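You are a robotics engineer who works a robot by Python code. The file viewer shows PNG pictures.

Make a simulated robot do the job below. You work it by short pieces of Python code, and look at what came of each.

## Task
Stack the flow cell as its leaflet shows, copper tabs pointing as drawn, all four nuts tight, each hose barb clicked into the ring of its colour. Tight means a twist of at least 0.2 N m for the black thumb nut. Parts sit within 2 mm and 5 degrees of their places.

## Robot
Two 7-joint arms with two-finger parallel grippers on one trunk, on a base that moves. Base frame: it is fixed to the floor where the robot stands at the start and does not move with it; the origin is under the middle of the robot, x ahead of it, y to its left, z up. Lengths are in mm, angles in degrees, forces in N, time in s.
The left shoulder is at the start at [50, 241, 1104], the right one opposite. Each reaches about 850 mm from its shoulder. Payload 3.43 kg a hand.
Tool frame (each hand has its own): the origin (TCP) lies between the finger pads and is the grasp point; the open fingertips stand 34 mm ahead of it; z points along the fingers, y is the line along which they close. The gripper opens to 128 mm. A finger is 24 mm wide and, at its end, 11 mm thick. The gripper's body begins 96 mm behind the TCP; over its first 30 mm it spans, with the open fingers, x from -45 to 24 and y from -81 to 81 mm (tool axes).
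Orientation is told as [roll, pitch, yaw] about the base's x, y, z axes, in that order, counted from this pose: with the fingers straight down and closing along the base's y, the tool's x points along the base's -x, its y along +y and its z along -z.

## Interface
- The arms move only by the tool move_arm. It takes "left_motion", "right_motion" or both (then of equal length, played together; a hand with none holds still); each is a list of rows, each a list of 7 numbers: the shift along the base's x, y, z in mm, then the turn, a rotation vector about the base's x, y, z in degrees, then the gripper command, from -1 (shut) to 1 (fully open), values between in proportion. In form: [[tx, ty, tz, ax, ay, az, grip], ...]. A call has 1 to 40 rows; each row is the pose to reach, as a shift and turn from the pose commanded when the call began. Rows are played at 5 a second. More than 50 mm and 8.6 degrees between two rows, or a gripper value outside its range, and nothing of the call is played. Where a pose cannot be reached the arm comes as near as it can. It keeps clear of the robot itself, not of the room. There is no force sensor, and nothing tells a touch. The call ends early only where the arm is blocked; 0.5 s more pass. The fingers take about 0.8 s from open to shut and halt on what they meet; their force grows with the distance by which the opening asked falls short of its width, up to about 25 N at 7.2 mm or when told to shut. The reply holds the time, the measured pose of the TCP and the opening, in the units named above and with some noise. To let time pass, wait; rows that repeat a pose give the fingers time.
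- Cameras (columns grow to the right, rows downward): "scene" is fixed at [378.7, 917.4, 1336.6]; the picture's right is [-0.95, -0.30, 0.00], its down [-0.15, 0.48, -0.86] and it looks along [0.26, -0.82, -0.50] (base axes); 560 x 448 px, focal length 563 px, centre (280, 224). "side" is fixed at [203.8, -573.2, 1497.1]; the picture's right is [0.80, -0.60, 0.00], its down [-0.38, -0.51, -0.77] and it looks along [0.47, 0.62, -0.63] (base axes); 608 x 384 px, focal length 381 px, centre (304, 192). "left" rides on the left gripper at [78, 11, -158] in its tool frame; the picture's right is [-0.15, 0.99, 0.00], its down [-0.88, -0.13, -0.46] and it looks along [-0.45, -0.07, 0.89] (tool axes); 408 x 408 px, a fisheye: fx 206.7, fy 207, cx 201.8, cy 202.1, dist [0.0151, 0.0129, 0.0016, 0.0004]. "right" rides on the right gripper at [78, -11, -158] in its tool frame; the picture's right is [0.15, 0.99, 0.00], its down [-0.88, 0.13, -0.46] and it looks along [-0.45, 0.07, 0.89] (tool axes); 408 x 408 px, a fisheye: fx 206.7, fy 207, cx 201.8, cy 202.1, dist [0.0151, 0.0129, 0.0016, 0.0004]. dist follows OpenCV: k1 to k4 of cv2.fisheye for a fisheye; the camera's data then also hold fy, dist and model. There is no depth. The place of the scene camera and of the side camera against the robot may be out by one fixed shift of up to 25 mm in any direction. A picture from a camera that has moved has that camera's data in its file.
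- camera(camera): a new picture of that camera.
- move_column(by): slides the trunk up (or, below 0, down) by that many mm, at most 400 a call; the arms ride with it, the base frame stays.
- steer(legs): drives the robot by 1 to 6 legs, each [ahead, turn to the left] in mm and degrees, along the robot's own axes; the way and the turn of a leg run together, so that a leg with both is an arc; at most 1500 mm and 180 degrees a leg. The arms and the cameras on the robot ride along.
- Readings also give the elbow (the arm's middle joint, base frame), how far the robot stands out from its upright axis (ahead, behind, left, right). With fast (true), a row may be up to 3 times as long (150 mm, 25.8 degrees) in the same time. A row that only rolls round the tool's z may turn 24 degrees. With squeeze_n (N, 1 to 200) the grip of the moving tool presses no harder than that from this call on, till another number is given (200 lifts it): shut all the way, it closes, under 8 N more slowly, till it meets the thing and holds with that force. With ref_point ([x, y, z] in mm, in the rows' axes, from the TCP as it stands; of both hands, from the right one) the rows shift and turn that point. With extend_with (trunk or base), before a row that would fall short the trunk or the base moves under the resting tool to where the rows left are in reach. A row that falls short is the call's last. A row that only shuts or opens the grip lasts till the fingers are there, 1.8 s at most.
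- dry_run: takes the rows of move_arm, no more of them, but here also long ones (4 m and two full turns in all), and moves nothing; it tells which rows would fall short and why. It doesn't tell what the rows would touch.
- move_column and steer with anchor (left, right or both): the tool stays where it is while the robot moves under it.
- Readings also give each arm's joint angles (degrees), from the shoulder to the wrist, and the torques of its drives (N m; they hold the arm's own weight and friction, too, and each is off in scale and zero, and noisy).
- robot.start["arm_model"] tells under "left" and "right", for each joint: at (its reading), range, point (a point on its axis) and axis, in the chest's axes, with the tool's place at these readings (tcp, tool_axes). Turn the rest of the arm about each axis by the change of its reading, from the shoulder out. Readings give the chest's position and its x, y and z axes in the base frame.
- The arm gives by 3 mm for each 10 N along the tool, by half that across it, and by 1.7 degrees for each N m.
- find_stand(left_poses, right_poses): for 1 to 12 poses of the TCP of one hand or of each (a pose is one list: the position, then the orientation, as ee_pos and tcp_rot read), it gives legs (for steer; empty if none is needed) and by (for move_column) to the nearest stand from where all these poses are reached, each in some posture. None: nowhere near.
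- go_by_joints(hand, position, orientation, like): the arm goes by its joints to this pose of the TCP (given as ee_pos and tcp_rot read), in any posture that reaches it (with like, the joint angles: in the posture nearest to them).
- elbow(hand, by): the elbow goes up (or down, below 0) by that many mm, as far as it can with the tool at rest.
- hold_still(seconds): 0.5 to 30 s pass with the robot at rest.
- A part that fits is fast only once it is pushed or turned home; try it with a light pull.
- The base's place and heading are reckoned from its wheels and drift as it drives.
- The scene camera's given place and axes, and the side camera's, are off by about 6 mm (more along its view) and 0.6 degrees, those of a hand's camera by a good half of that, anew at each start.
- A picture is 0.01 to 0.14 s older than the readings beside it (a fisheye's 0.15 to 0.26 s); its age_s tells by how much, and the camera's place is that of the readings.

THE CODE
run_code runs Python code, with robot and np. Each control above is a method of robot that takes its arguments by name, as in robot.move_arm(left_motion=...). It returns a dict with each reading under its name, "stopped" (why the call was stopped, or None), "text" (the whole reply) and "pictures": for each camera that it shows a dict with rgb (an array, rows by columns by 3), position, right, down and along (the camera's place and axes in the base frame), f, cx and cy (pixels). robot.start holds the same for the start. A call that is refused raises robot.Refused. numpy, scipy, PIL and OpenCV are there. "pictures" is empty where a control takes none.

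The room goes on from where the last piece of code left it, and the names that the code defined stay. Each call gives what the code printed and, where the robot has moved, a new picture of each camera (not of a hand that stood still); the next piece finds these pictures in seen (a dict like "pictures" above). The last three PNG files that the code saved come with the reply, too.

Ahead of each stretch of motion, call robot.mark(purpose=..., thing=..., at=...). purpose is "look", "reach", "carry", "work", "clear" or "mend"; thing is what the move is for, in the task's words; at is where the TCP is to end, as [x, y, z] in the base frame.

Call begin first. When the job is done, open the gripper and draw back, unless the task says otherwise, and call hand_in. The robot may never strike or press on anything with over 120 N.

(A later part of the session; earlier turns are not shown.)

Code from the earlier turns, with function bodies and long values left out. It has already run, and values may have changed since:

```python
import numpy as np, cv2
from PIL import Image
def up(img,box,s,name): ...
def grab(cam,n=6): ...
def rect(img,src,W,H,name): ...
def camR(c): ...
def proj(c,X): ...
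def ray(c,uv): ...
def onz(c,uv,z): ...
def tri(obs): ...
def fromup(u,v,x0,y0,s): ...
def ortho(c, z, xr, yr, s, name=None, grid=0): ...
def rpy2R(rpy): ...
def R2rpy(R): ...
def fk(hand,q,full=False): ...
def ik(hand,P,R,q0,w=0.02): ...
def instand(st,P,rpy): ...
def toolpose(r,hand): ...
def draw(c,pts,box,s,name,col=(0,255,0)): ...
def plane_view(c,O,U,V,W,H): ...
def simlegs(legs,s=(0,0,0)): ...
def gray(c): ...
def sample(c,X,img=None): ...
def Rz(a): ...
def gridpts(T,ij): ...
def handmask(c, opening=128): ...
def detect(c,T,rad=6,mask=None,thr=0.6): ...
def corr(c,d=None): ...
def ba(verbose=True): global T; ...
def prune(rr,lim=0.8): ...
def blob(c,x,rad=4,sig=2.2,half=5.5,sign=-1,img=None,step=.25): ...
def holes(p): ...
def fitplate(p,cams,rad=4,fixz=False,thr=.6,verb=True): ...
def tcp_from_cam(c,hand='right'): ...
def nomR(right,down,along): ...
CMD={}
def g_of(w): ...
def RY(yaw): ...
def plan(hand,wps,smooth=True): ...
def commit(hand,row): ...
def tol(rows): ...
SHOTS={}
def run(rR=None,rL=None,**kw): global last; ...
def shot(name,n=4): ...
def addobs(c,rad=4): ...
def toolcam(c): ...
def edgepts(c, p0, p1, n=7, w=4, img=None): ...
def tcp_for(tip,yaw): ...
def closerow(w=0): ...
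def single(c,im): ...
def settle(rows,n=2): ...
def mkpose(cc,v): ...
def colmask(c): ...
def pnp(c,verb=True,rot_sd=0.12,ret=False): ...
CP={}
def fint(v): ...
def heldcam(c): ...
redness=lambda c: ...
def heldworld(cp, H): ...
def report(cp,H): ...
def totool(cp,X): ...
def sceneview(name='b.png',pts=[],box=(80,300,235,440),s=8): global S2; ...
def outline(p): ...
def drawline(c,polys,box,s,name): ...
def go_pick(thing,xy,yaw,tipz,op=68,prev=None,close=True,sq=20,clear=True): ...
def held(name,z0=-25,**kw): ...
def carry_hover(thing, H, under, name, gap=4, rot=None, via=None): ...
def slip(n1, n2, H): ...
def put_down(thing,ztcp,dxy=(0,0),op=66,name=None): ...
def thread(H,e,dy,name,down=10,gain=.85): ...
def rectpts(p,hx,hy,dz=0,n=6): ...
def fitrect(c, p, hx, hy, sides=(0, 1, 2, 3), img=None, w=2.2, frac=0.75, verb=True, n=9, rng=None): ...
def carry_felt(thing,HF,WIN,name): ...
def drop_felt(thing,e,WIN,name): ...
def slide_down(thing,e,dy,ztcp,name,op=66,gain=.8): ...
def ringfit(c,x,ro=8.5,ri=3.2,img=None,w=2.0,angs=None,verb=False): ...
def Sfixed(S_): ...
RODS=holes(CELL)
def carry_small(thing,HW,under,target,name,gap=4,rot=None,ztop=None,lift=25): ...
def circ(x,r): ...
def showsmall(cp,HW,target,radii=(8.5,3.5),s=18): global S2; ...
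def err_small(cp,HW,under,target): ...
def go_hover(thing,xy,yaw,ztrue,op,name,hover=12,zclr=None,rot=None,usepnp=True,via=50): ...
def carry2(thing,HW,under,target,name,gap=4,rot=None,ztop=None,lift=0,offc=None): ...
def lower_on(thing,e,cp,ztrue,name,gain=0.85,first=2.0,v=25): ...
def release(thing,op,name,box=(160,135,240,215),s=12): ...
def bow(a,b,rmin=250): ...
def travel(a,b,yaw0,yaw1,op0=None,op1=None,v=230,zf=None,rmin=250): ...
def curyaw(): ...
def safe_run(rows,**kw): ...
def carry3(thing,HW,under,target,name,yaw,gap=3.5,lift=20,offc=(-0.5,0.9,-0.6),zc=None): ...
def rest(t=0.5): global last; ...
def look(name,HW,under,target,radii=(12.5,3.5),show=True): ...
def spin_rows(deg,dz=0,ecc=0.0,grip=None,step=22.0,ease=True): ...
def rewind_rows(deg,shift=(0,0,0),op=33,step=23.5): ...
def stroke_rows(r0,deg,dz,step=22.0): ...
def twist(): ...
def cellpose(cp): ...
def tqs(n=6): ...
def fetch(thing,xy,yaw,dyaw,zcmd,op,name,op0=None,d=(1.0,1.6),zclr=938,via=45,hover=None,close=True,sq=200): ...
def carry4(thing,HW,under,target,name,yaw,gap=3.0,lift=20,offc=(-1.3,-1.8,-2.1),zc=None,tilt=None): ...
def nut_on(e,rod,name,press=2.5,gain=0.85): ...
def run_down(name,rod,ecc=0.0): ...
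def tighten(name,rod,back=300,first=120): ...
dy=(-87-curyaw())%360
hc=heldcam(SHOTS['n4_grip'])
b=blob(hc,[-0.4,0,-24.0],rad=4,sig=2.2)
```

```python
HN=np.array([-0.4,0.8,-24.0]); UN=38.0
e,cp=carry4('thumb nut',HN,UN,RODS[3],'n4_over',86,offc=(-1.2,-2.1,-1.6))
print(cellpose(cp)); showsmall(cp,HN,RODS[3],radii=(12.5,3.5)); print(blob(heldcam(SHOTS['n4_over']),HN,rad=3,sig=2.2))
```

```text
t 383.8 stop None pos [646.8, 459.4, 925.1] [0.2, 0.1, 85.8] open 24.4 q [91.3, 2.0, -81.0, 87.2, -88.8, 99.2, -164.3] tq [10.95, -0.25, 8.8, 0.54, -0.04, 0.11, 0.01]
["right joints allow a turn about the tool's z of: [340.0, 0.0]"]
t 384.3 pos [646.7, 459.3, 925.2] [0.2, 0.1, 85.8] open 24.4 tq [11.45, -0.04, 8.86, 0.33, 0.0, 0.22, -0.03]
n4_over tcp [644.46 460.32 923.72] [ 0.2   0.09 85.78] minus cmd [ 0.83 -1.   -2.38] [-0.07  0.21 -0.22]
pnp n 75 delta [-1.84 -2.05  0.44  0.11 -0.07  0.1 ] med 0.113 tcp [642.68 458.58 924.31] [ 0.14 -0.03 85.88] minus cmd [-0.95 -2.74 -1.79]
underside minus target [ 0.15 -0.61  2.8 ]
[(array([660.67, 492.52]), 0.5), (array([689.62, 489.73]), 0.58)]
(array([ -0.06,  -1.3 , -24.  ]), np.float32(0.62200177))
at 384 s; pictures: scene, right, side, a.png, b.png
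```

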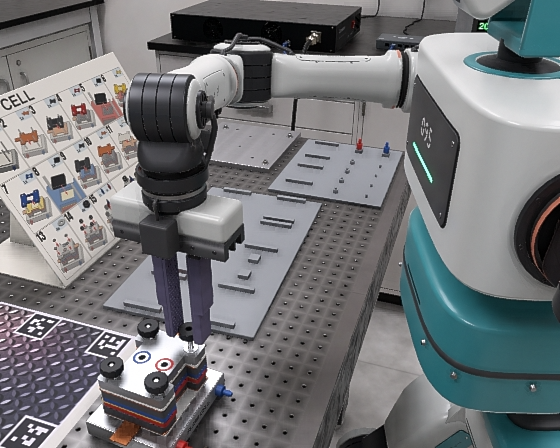

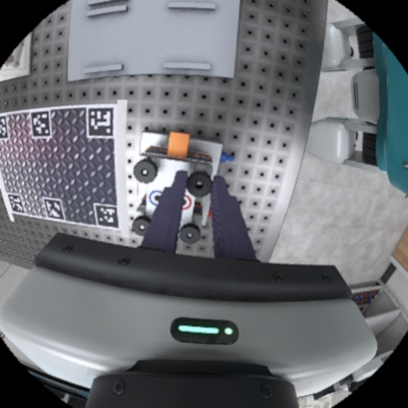

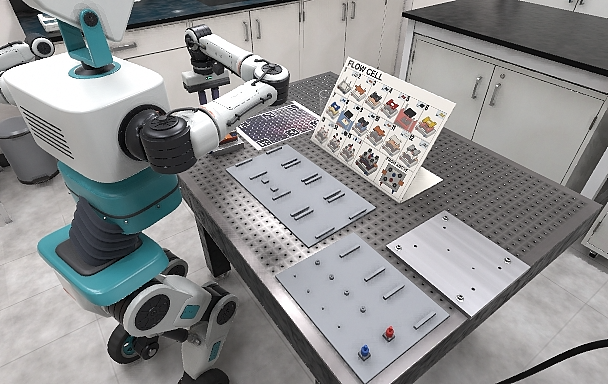

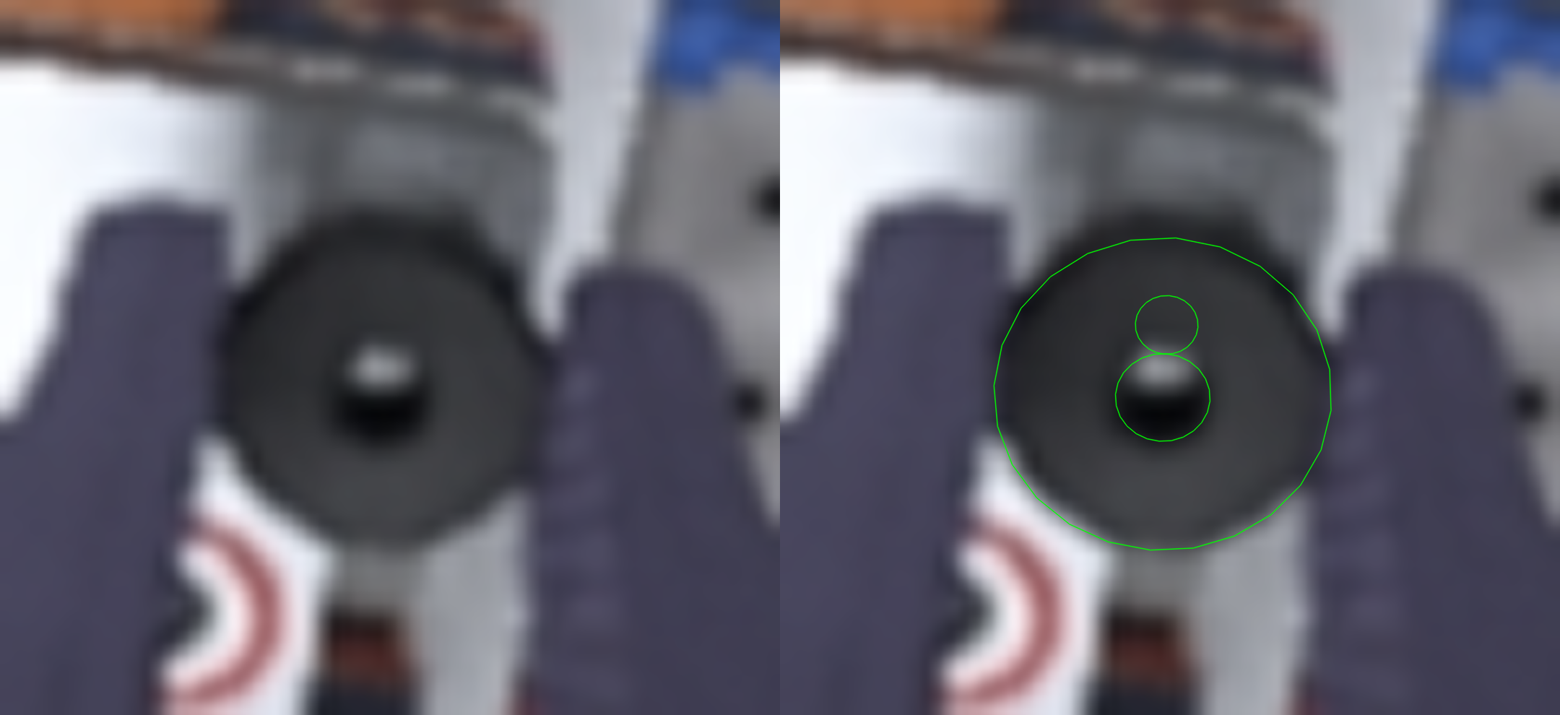

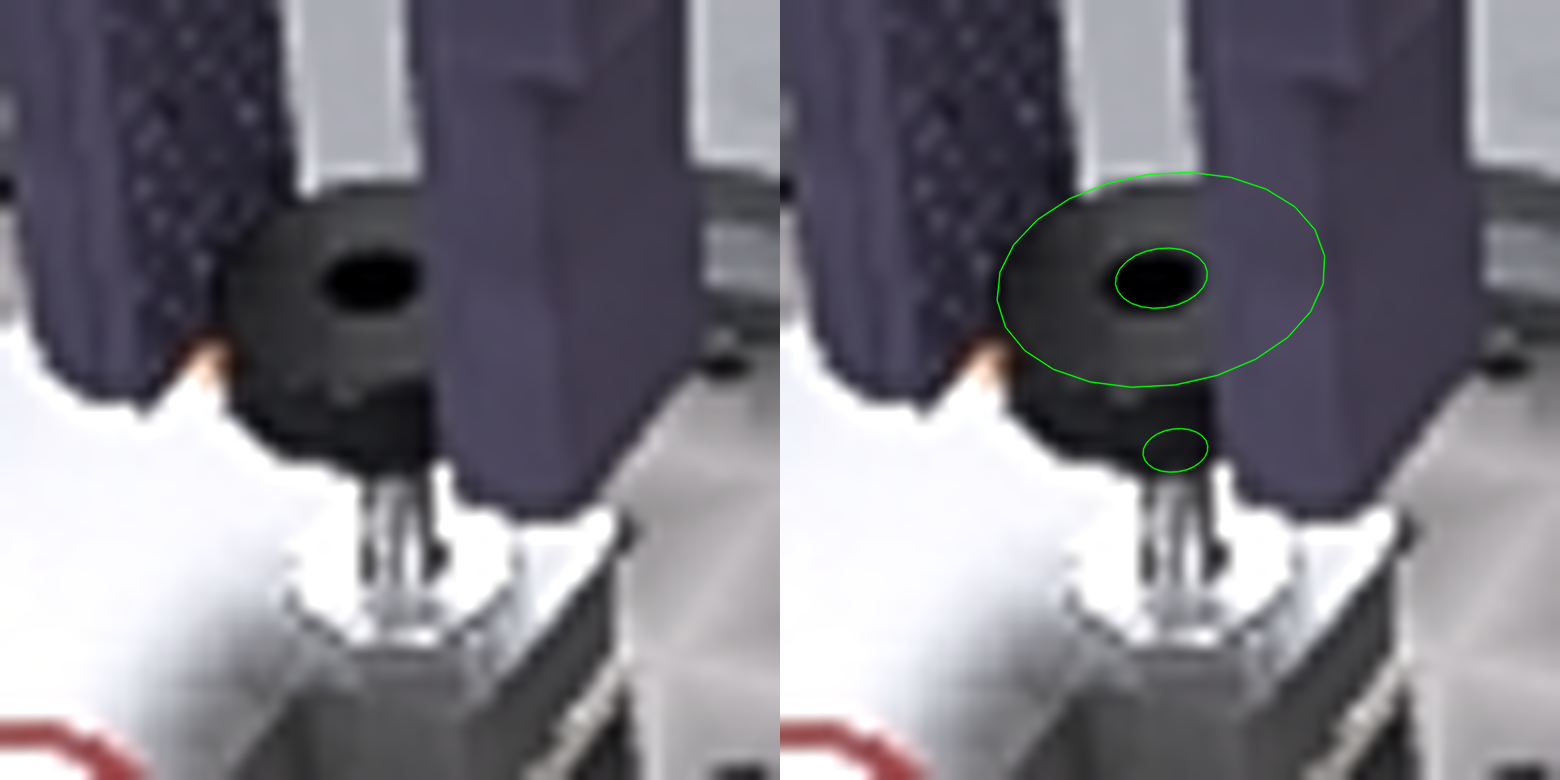

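```python
e,cp=nut_on(e,RODS[3],'n4_on',gain=0.8)
if -9<e[2]<-7.2 and np.hypot(*e[:2])<0.9:
    try: e,cp=run_down('n4_t3',RODS[3],ecc=1.7)
    except robot.Refused as ex: print('refused',ex)
```

```text
t 386.1 stop None pos [644.1, 459.0, 914.2] [0.2, 0.1, 85.8] open 24.4 q [90.3, 2.0, -81.9, 87.3, -89.8, 98.2, -164.3] tq [9.11, 0.77, 6.16, -0.67, -0.47, -0.2, -0.14]
["right joints allow a turn about the tool's z of: [330.0, 0.0]"]
t 386.6 pos [644.1, 459.0, 914.2] [0.2, 0.2, 85.9] open 24.4 tq [9.56, 0.73, 6.38, -0.37, -0.48, -0.13, -0.06]
n4_on tcp [643.22 461.23 913.83] [ 0.24  0.16 85.81] minus cmd [-0.29 -0.58  1.04] [-0.14  0.25 -0.19]
pnp n 65 delta [-1.51 -2.72 -0.52  0.17 -0.17  0.09] med 0.113 tcp [642.06 458.97 913.53] [ 0.08 -0.02 85.9 ] minus cmd [-1.45 -2.84  0.73]
underside minus target [-0.43 -0.24 -7.97]
held None
t 390.2 stop None pos [642.9, 460.6, 911.6] [-0.3, 0.2, 116.3] open 24.4 q [92.4, 2.2, -84.4, 88.0, -88.0, 96.1, 165.9] tq [9.87, -1.67, 7.34, 0.85, 0.23, -0.25, 0.0]
["right joints allow a turn about the tool's z of: [0.0, -330.0]"]
(0.0, np.float64(0.3), 24.4)
t 398.6 stop None pos [643.5, 460.4, 912.5] [-0.1, 0.0, 116.1] open 23.6 q [92.0, 2.6, -83.7, 88.2, -88.3, 96.4, 165.9] tq [10.88, 1.72, 8.55, 0.49, 0.0, 0.64, 0.01]
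["right joints allow a turn about the tool's z of: [0.0, -330.0]"]
(0.01, np.float64(0.1), 23.6)
t 407.0 stop None pos [644.1, 460.6, 910.5] [-0.1, 0.3, 116.1] open 24.6 q [91.9, 2.5, -84.0, 88.2, -88.5, 96.3, 165.9] tq [11.36, -0.29, 8.77, 0.27, 0.03, 0.28, 0.01]
["right joints allow a turn about the tool's z of: [0.0, -330.0]"]
(0.01, np.float64(0.1), 24.6)
n4_t3 tcp [643.86 460.6  911.71] [ -0.22   0.11 116.12] minus cmd [ 0.47  0.49 -0.38] [ 0.   -0.24  0.12]
pnp n 3 delta [ 1.7   5.85 -4.22 -0.03 -0.12  0.09] med 0.077 tcp [645.8  466.31 907.38] [ -0.32   0.18 116.21] minus cmd [ 2.41  6.2  -4.72]
underside minus target [  3.98   7.36 -14.12]
held None
[(None, 0.0), (array([687.88, 490.45]), 0.42)]
at 407 s; pictures: scene, right, side, a.png, b.png
```

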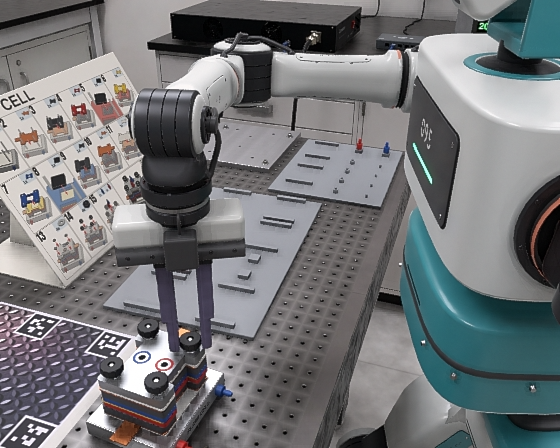

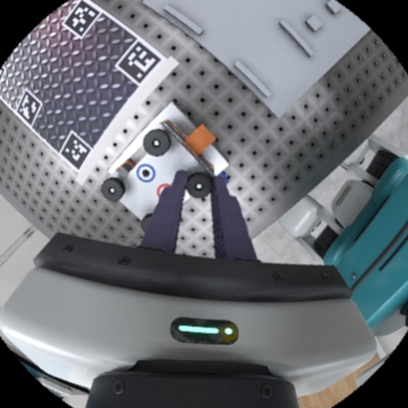

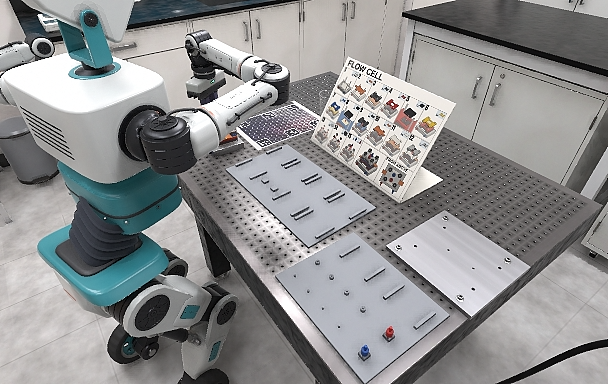

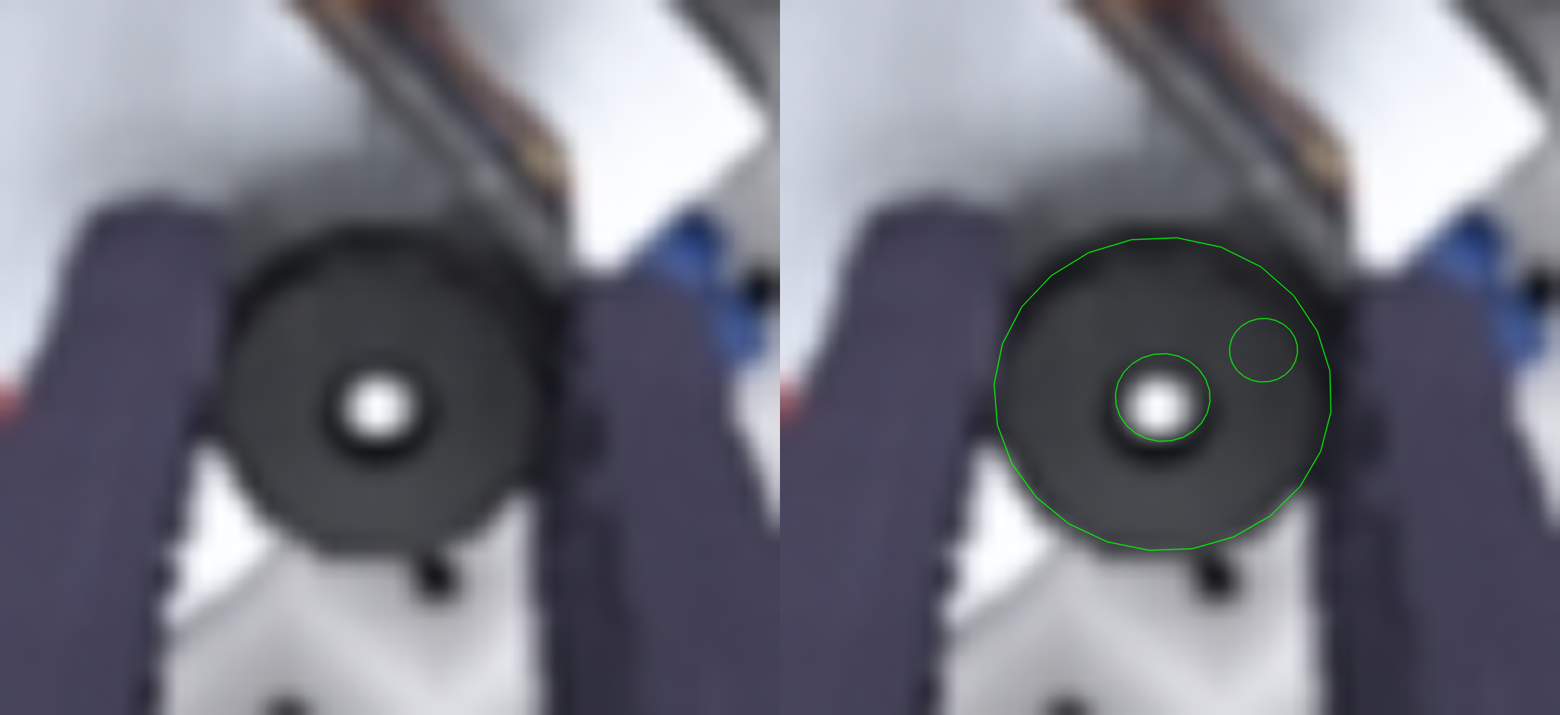

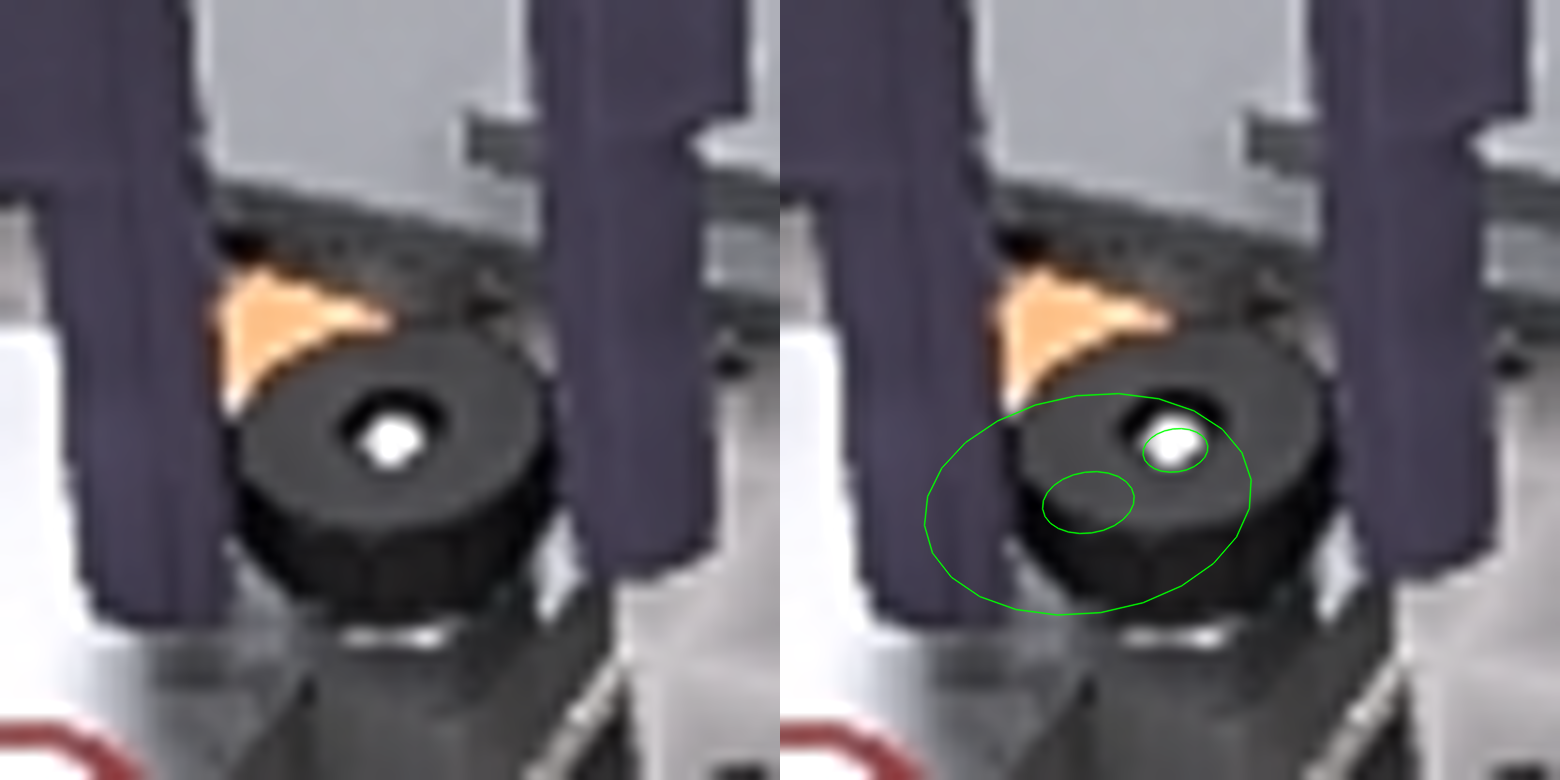

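```python
e,cp=tighten('n4_t4',RODS[3],back=330,first=180)
```

```text
t 414.8 stop None pos [644.3, 460.7, 910.4] [-0.1, 0.0, -93.3] open 24.6 q [91.7, 2.5, -83.7, 88.1, -88.6, 96.4, 15.2] tq [10.1, 1.31, 7.96, 0.01, 0.14, 0.11, 0.48]
["right joints allow a turn about the tool's z of: [150.0, -180.0]"]
t 415.3 pos [644.3, 460.7, 910.4] [-0.1, 0.1, -93.7] open 24.6 tq [10.27, 0.63, 7.74, -0.05, 0.04, 0.21, 0.4]
(180, 0.48, np.float64(0.7), 24.6)
('rest', 0.4, np.float64(0.3), 24.6)
n4_t4 tcp [642.44 460.   910.21] [ -0.09   0.05 -93.63] minus cmd [-0.95 -0.12 -1.34] [0.06 0.08 0.37]
pnp n 92 delta [ 0.65  0.76 -0.54 -0.36  0.03  0.18] med 0.089 tcp [643.25 459.78 910.14] [ -0.09  -0.31 -93.45] minus cmd [-0.14 -0.34 -1.41]
underside minus target [  0.05   2.   -11.36]
held None
[(array([659.86, 492.14]), 0.95), (array([689.97, 489.29]), 0.95)]
at 415 s; pictures: scene, right, side, a.png, b.png
```

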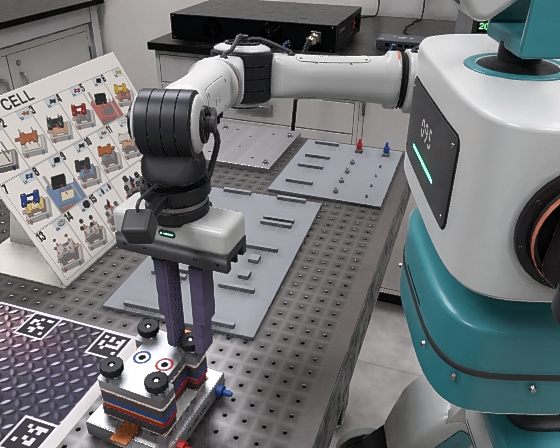

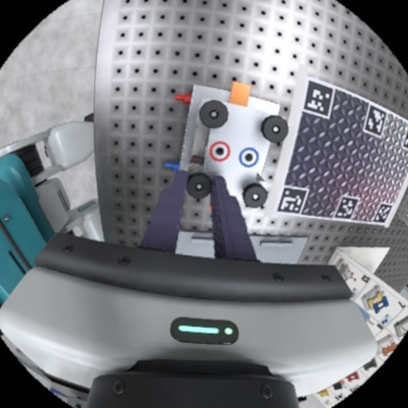

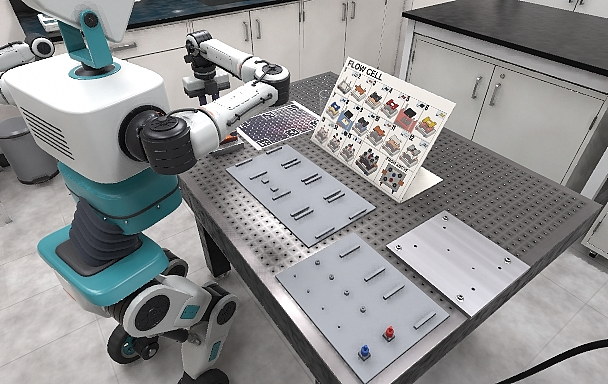

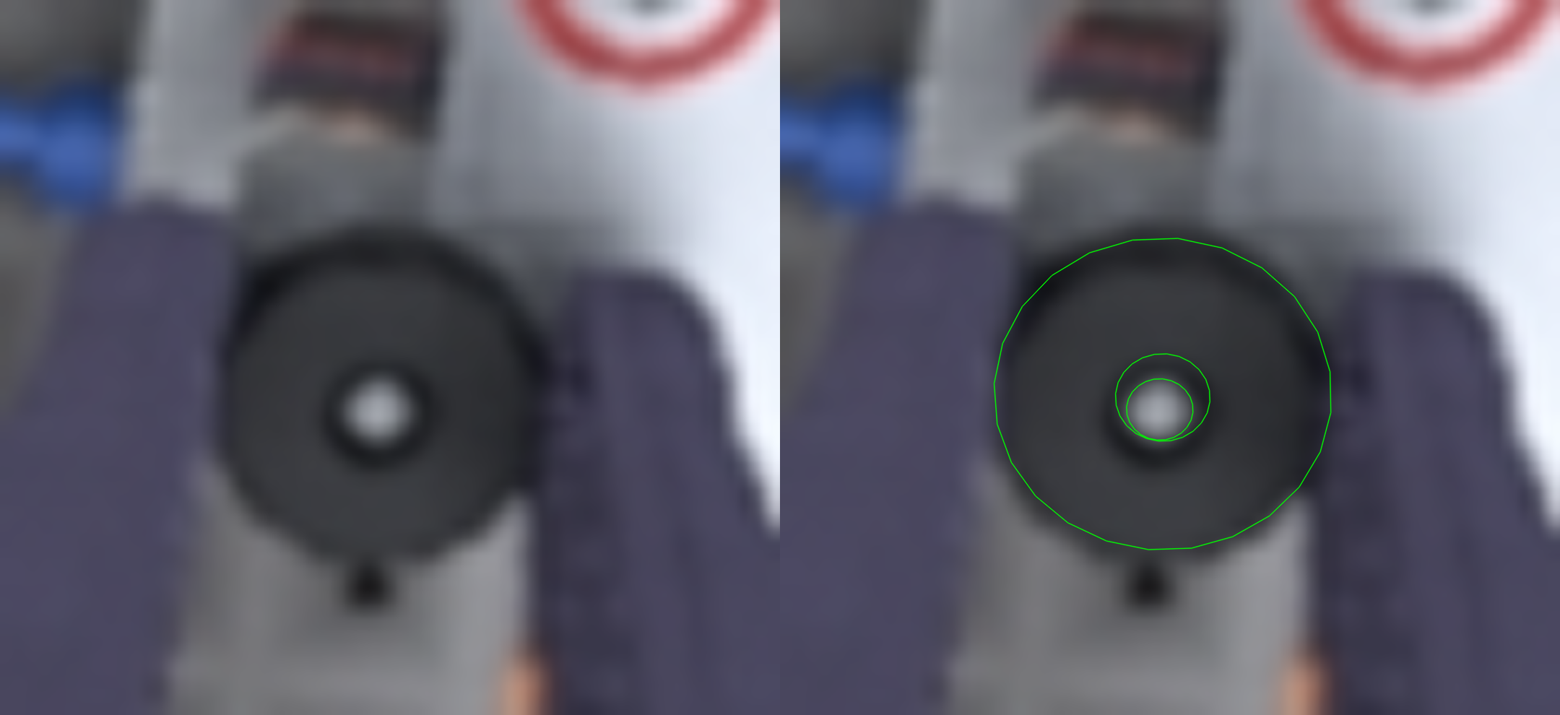

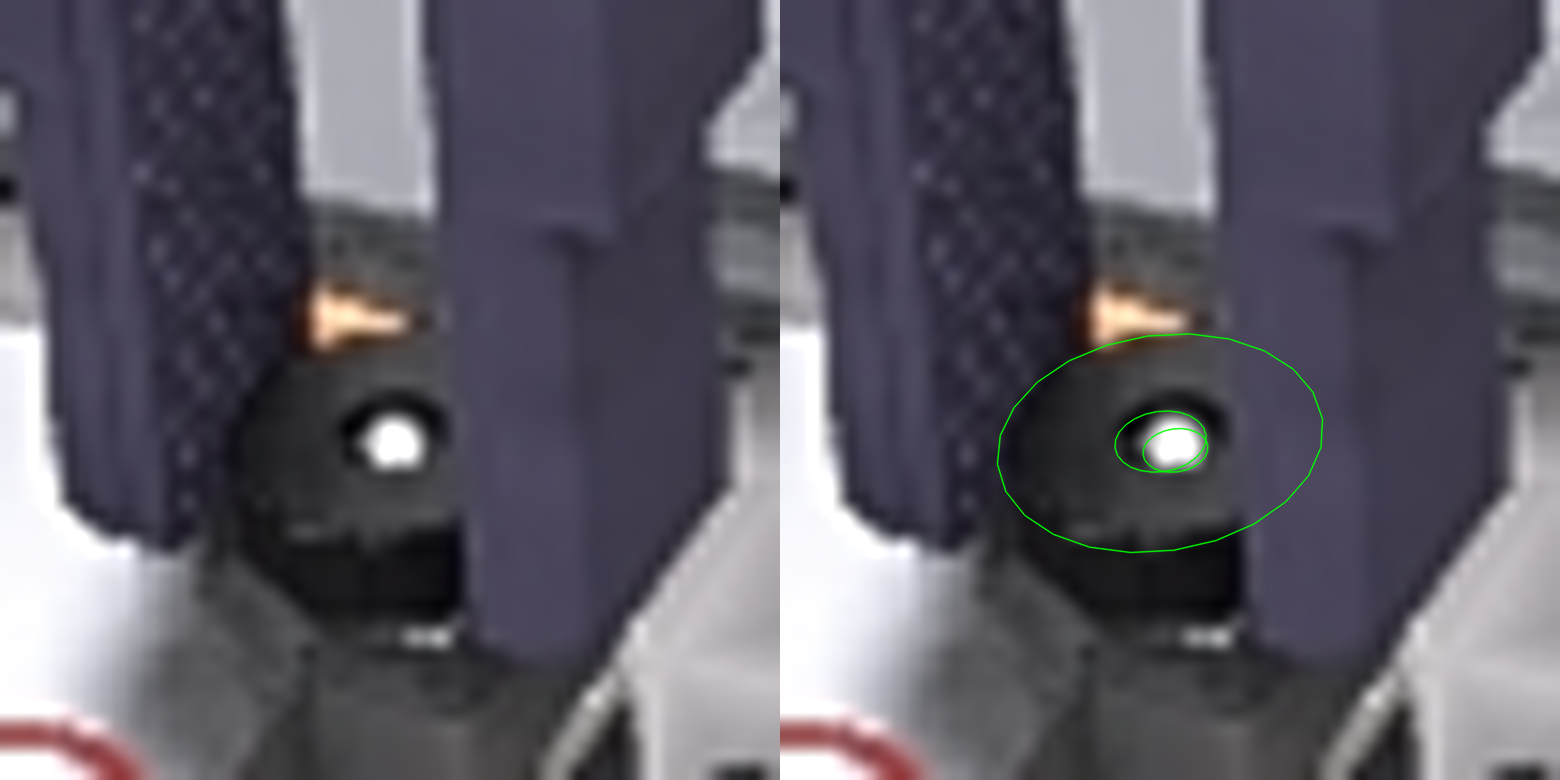

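```python
P=CMD['right'][0]; tg=np.array([649.8,529.6,911.6])
robot.mark(purpose='clear',thing='thumb nut',at=[P[0],P[1],928]); run(np.array([[0,0,0,0,0,0,g_of(34)]]))
robot.mark(purpose='reach',thing='thumb nut',at=tg.tolist())
rows=plan('right',[(np.r_[P[:2],924],None,None,45),(np.r_[P[:2]+[0.6,6],931],None,None,60),(np.r_[tg[:2]-[0.6,6],931],RY(-84),None,110),(np.r_[tg[:2],925],None,None,50),(tg+[0,0,3],None,None,40),(tg,None,None,15)])
rows=np.vstack([rows,np.r_[rows[-1,:6],-1]])
r=safe_run(rows); print(twist())
robot.mark(purpose='work',thing='thumb nut',at=tg.tolist())
for k in range(4):
    r=run(spin_rows(-12,0,step=6,ease=False)); print(twist())
    if twist()[0]>=0.40: break
rest(); print(twist())
e,cp=look('n1_chk',np.array([-0.45,-1,-24.]),UN,RODS[0])
```

```text
t 416.2 stop None pos [644.2, 459.4, 909.1] [-0.1, 0.1, -93.8] open 34.3 q [91.6, 2.6, -83.7, 88.2, -88.6, 96.3, 15.7] tq [11.13, 0.77, 9.07, 0.33, -0.03, 0.15, -0.08]
["right joints allow a turn about the tool's z of: [150.0, -180.0]"]
t 419.5 stop None pos [650.0, 529.0, 910.0] [0.0, -0.1, -84.2] open 23.4 q [92.7, -11.0, -84.6, 67.7, -89.5, 95.6, -0.9] tq [10.98, -0.44, 8.41, 1.15, 0.42, 0.24, -0.07]
["right joints allow a turn about the tool's z of: [170.0, -170.0]"]
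(-0.07, np.float64(-0.2), 23.4)
t 420.4 stop None pos [650.1, 529.0, 909.9] [0.1, 0.2, -95.2] open 24.3 q [92.8, -10.8, -84.7, 68.0, -89.4, 95.3, 10.3] tq [10.44, 1.04, 8.23, 0.93, 0.42, 0.53, 0.54]
["right joints allow a turn about the tool's z of: [160.0, -180.0]"]
(0.54, np.float64(0.8), 24.3)
t 420.9 pos [650.1, 528.9, 909.9] [0.1, 0.2, -95.3] open 24.1 tq [10.99, 0.23, 7.98, 0.88, 0.39, 0.63, 0.48]
(0.48, np.float64(0.7), 24.1)
n1_chk tcp [649.69 530.38 910.62] [  0.1    0.15 -95.32] minus cmd [-0.11  0.78 -0.98] [ 0.14 -0.12  0.68]
pnp n 125 delta [ 0.48  0.14 -1.26 -0.3   0.13  0.12] med 0.076 tcp [649.97 529.69 909.74] [  0.01  -0.16 -95.2 ] minus cmd [ 0.17  0.09 -1.86]
underside minus target [  0.15   0.53 -11.75]
held None
at 421 s; pictures: scene, right, side, a.png, b.png
```

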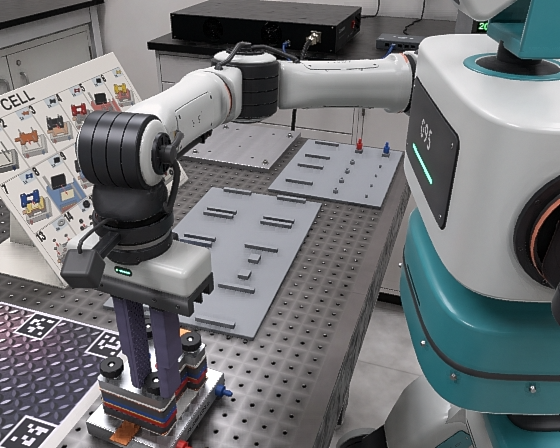

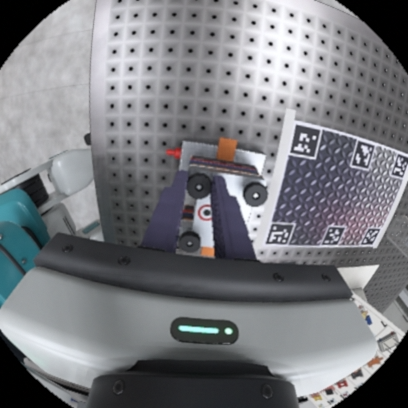

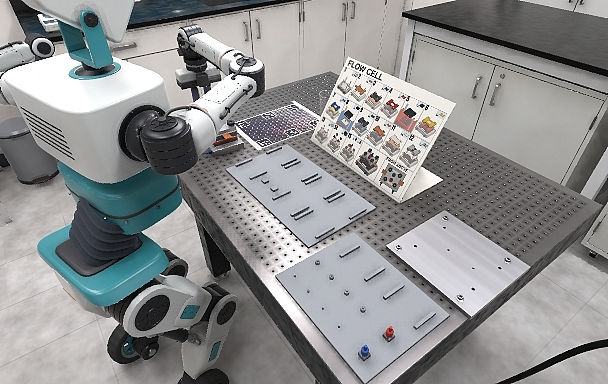

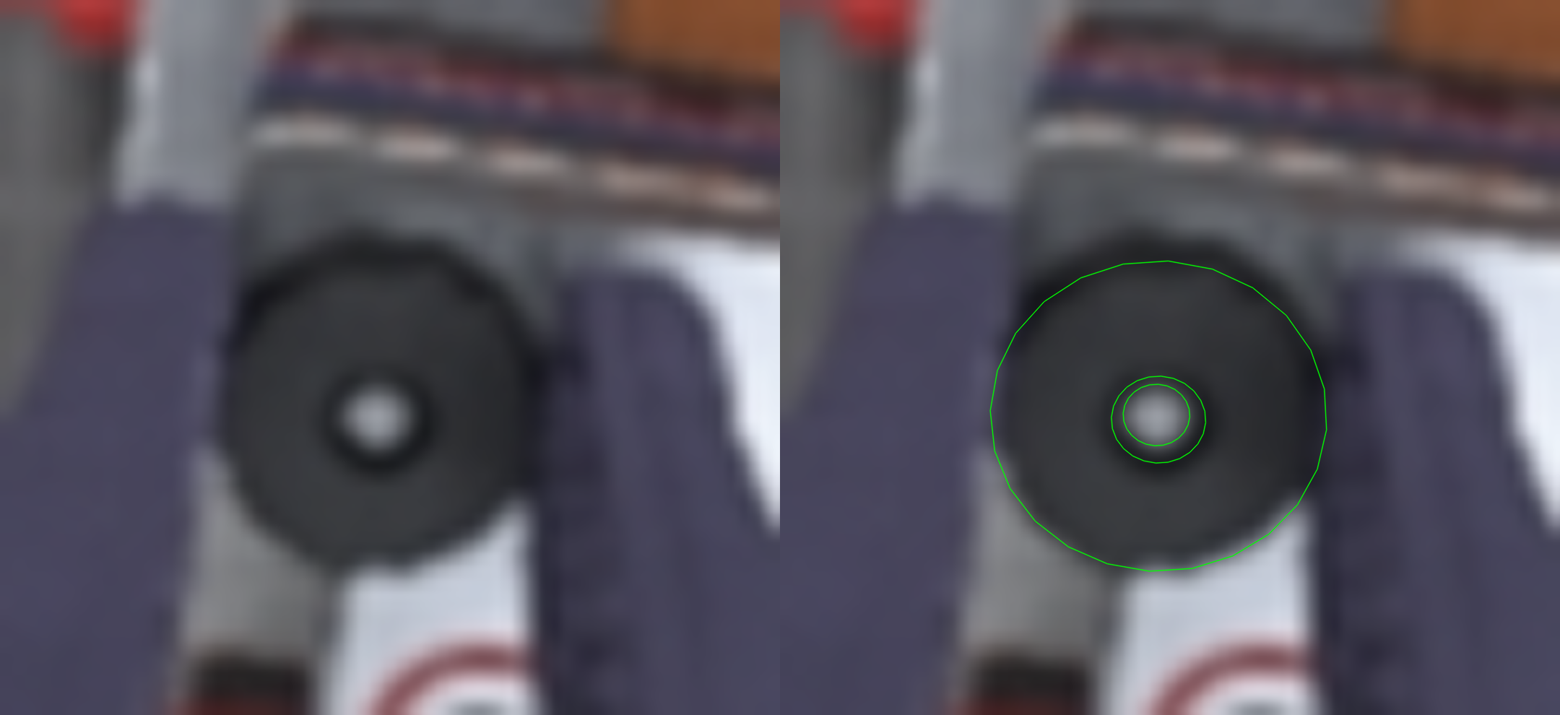

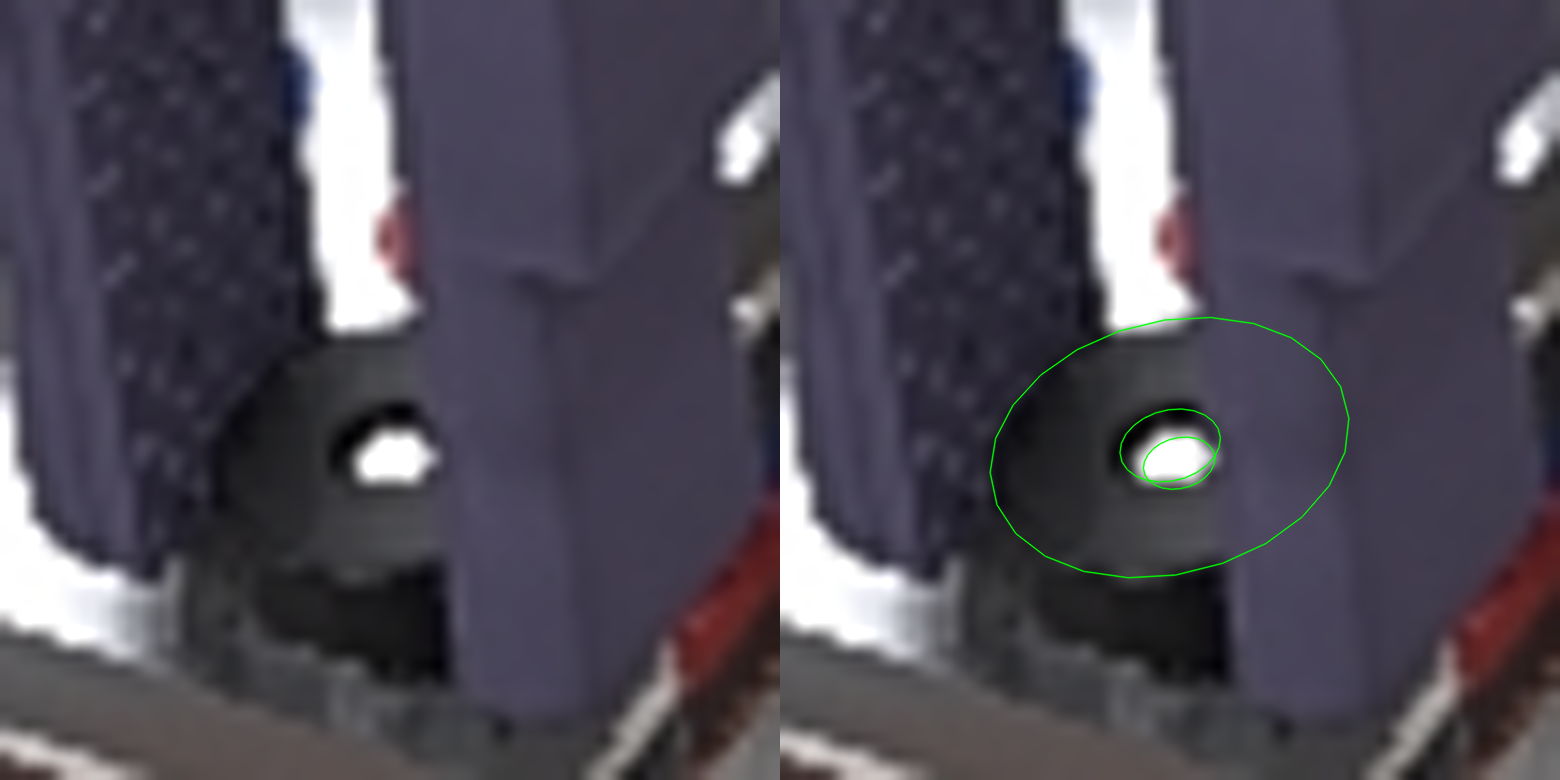

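```python
S2=grab('scene',10); S2['hand']='scene'; sd=grab('side',10); sd['hand']='side'
def elev(c,xy,zr=(795,842),w=16,s=18):
    d=np.r_[xy,815]-c['position']; d=d[:2]/np.linalg.norm(d[:2]); n=np.array([d[1],-d[0],0])
    zs=np.arange(zr[1],zr[0],-1/s); us=np.arange(-w,w,1/s); Z,U=np.meshgrid(zs,us,indexing='ij')
    X=np.r_[xy,0]+U[...,None]*n+Z[...,None]*np.array([0,0,1.])
    uv=proj(c,X.reshape(-1,3)).astype(np.float32).reshape(Z.shape+(2,)); o=cv2.remap(c['rgb'],uv[...,0],uv[...,1],cv2.INTER_CUBIC).copy()
    for z in np.arange(np.ceil(zr[0]/5)*5,zr[1],5):
        r=int((zr[1]-z)*s); cv2.line(o,(0,r),(14,r),(0,255,0),1); cv2.putText(o,'%g'%z,(16,r+4),0,.45,(0,255,0),1)
    for u in range(-10,11,5):
        r=int((u+w)*s); cv2.line(o,(r,0),(r,10),(0,255,0),1)
    return o
RB=np.array([589.6,-362.6]); BB=np.array([524.9,-360.6])
Image.fromarray(np.hstack([elev(corr(S2),RB),elev(corr(S2),BB),elev(corr(sd),RB)])).save('a.png')
Image.fromarray(np.hstack([elev(CP['n3_grip'],BB),elev(CP['n2_grip'],BB),elev(CP['n1_hover'],BB)])).save('b.png')
o=ortho(CP['n4_t4'],802,(590,640),(430,560),10,'c.png',grid=10)
```

```text
at 421 s; pictures: a.png, b.png, c.png
```

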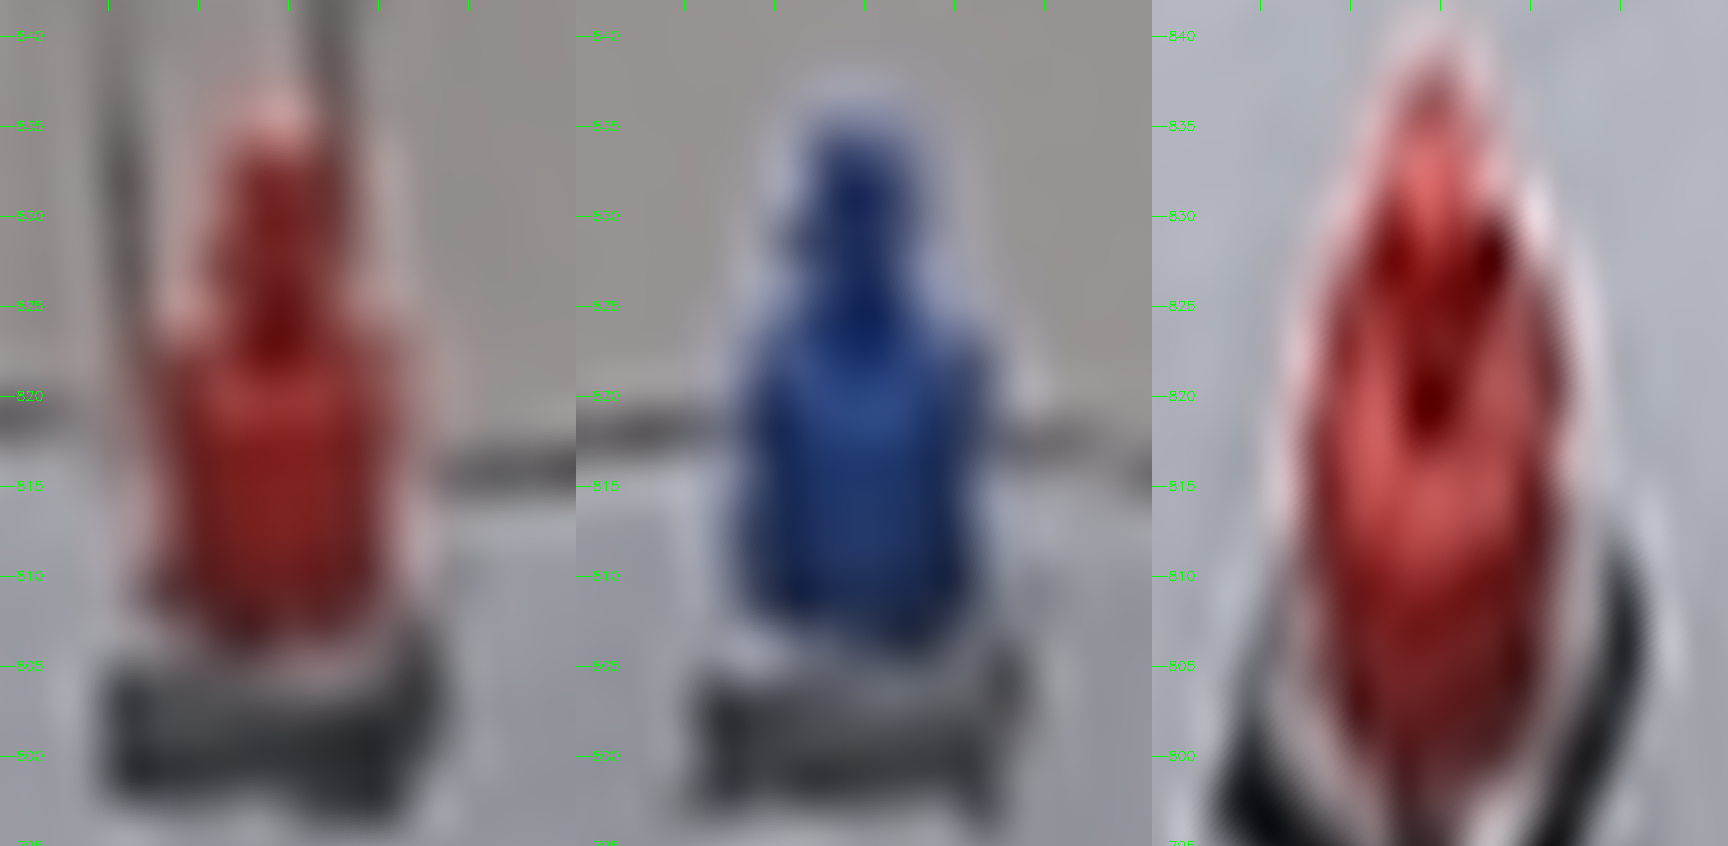

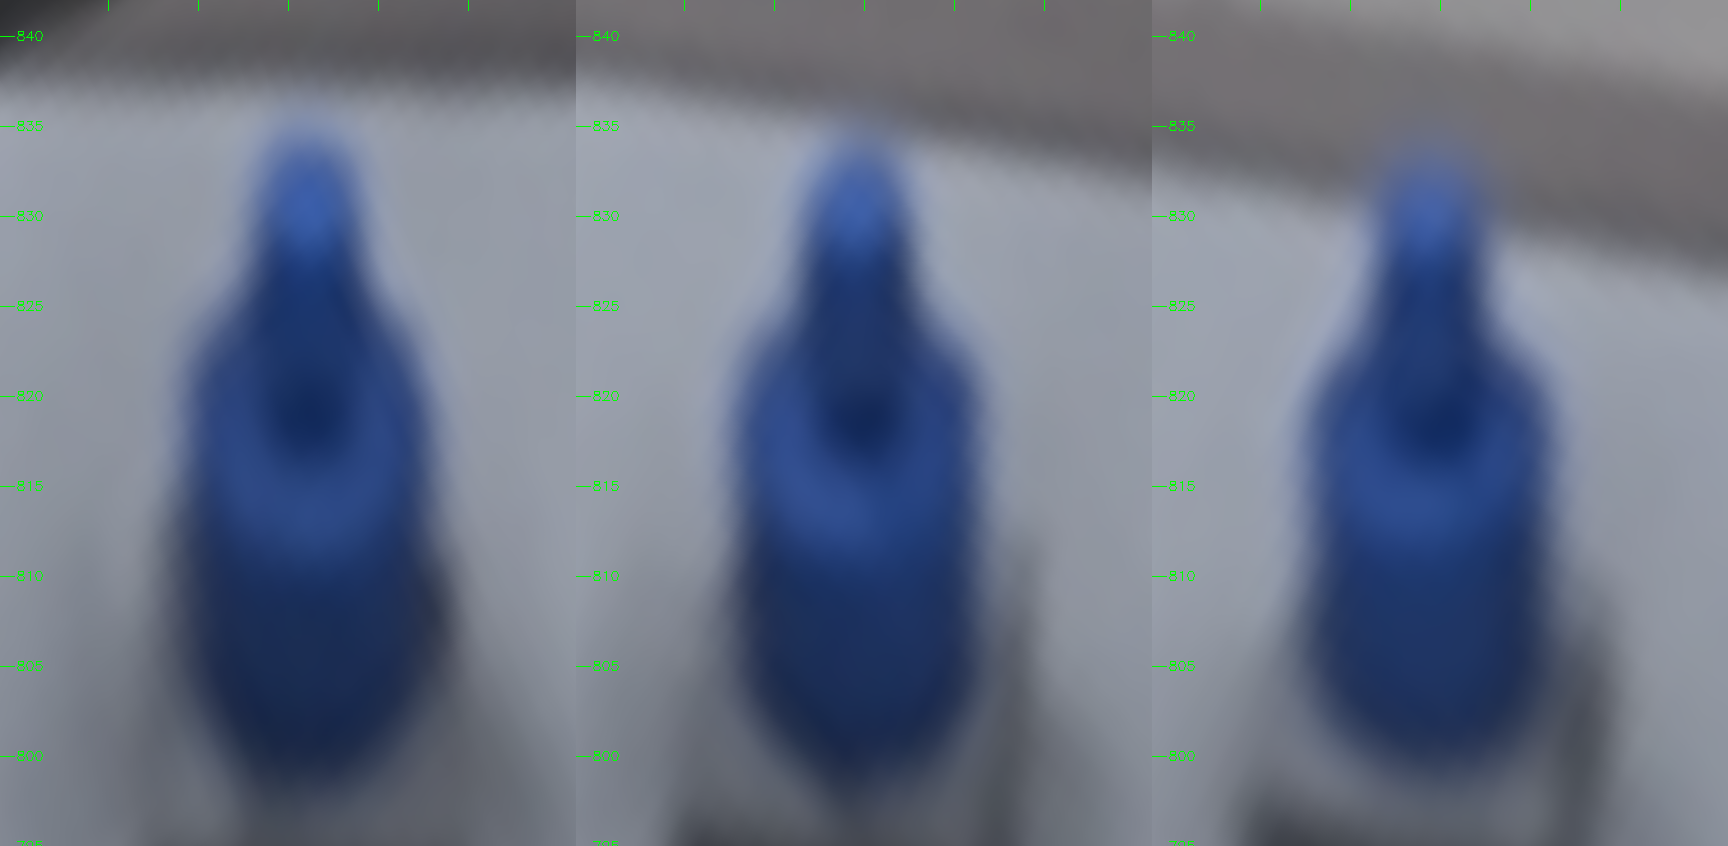

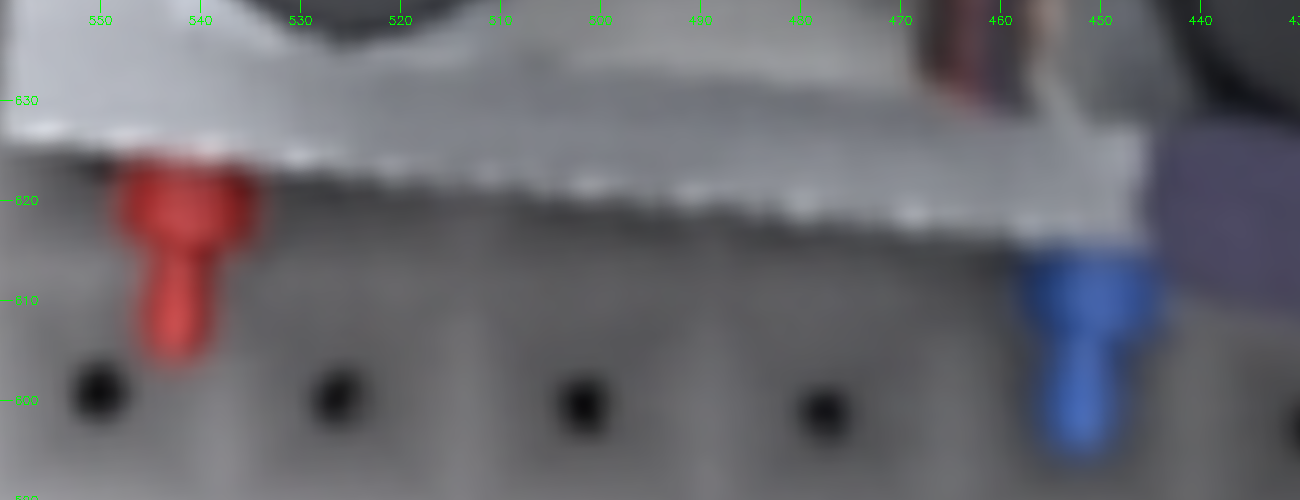

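```python
AX=np.array([-0.45,-1.0,0])
def colimg(c,col):
    f=c['rgb'].astype(float); s=f.sum(2)+30
    return (f[...,0]-f[...,2] if col=='red' else f[...,2]-f[...,0])/s
def barbmodel(x,zb):
    return [circ(np.r_[x,zb],7),circ(np.r_[x,zb+12],7),circ(np.r_[x,zb+24],2.2),circ(np.r_[x,zb+19],3.2)]
def fitbarb(c,x0,zb,col,fitz=False):
    im=colimg(c,col); u,v=np.round(proj(c,np.r_[x0,zb+10])[0]).astype(int); h=18; S=6
    sub=im[v-h:v+h,u-h:u+h]
    def sil(p):
        m=np.zeros((2*h*S,2*h*S),np.uint8); z=p[2] if fitz else zb; md=barbmodel(p[:2],z)
        for pts in (np.vstack(md[:2]),np.vstack([md[2],md[3],circ(np.r_[p[:2],z+12],2.7)])):
            uv=(proj(c,pts)-[u-h,v-h]+.5)*S-.5; cv2.fillConvexPoly(m,cv2.convexHull(np.round(uv*16).astype(np.int32)),255,cv2.LINE_AA,4)
        return cv2.resize(cv2.GaussianBlur(m.astype(np.float32)/255,(0,0),S*.8),(2*h,2*h),interpolation=cv2.INTER_AREA)
    def res(p):
        m=sil(p); A=np.c_[m.ravel(),np.ones(m.size)]; k=np.linalg.lstsq(A,sub.ravel(),rcond=None)[0]; return (A@k-sub.ravel())
    from scipy.optimize import minimize
    p0=np.r_[x0,zb] if fitz else np.array(x0,float)
    s=minimize(lambda p:np.sum(res(p)**2),p0,method='Nelder-Mead',options=dict(initial_simplex=np.vstack([p0,p0+np.eye(len(p0))*1.0]),xatol=.02,fatol=1e-7))
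    return s.x
ims=[]
for k,col,x0 in [('n4_grip','red',RB),('w4_hover','red',RB),('w4_hover','blue',BB),('n3_grip','blue',BB),('n2_grip','blue',BB)]:
    cp=CP[k]; x=fitbarb(cp,x0,808.3,col); Rw=cp['Rt']@RY(-90).T; ax=cp['tcp']+Rw@AX
    print(k,col,x,'in cmd frame',x-ax[:2]+cp['cmd'][0][:2],'tcp z',cp['tcp'][2])
    u,v=np.round(proj(cp,np.r_[x,818])[0]).astype(int); ims.append(drawline(cp,barbmodel(x,808.3),(u-18,v-18,u+18,v+18),10,None))
Image.fromarray(np.hstack(ims)).save('a.png')
```

```text
n4_grip red [ 589.67 -361.64] in cmd frame [ 590.13 -359.26] tcp z 837.1792219644643
w4_hover red [ 588.98 -361.45] in cmd frame [ 592.44 -359.96] tcp z 845.0641308667551
w4_hover blue [ 524.73 -359.48] in cmd frame [ 528.19 -358.  ] tcp z 845.0641308667551
n3_grip blue [ 523.8  -360.01] in cmd frame [ 524.83 -359.31] tcp z 837.0214829549018
n2_grip blue [ 525.03 -359.48] in cmd frame [ 525.53 -358.72] tcp z 836.499084412032
at 421 s; pictures: a.png
```

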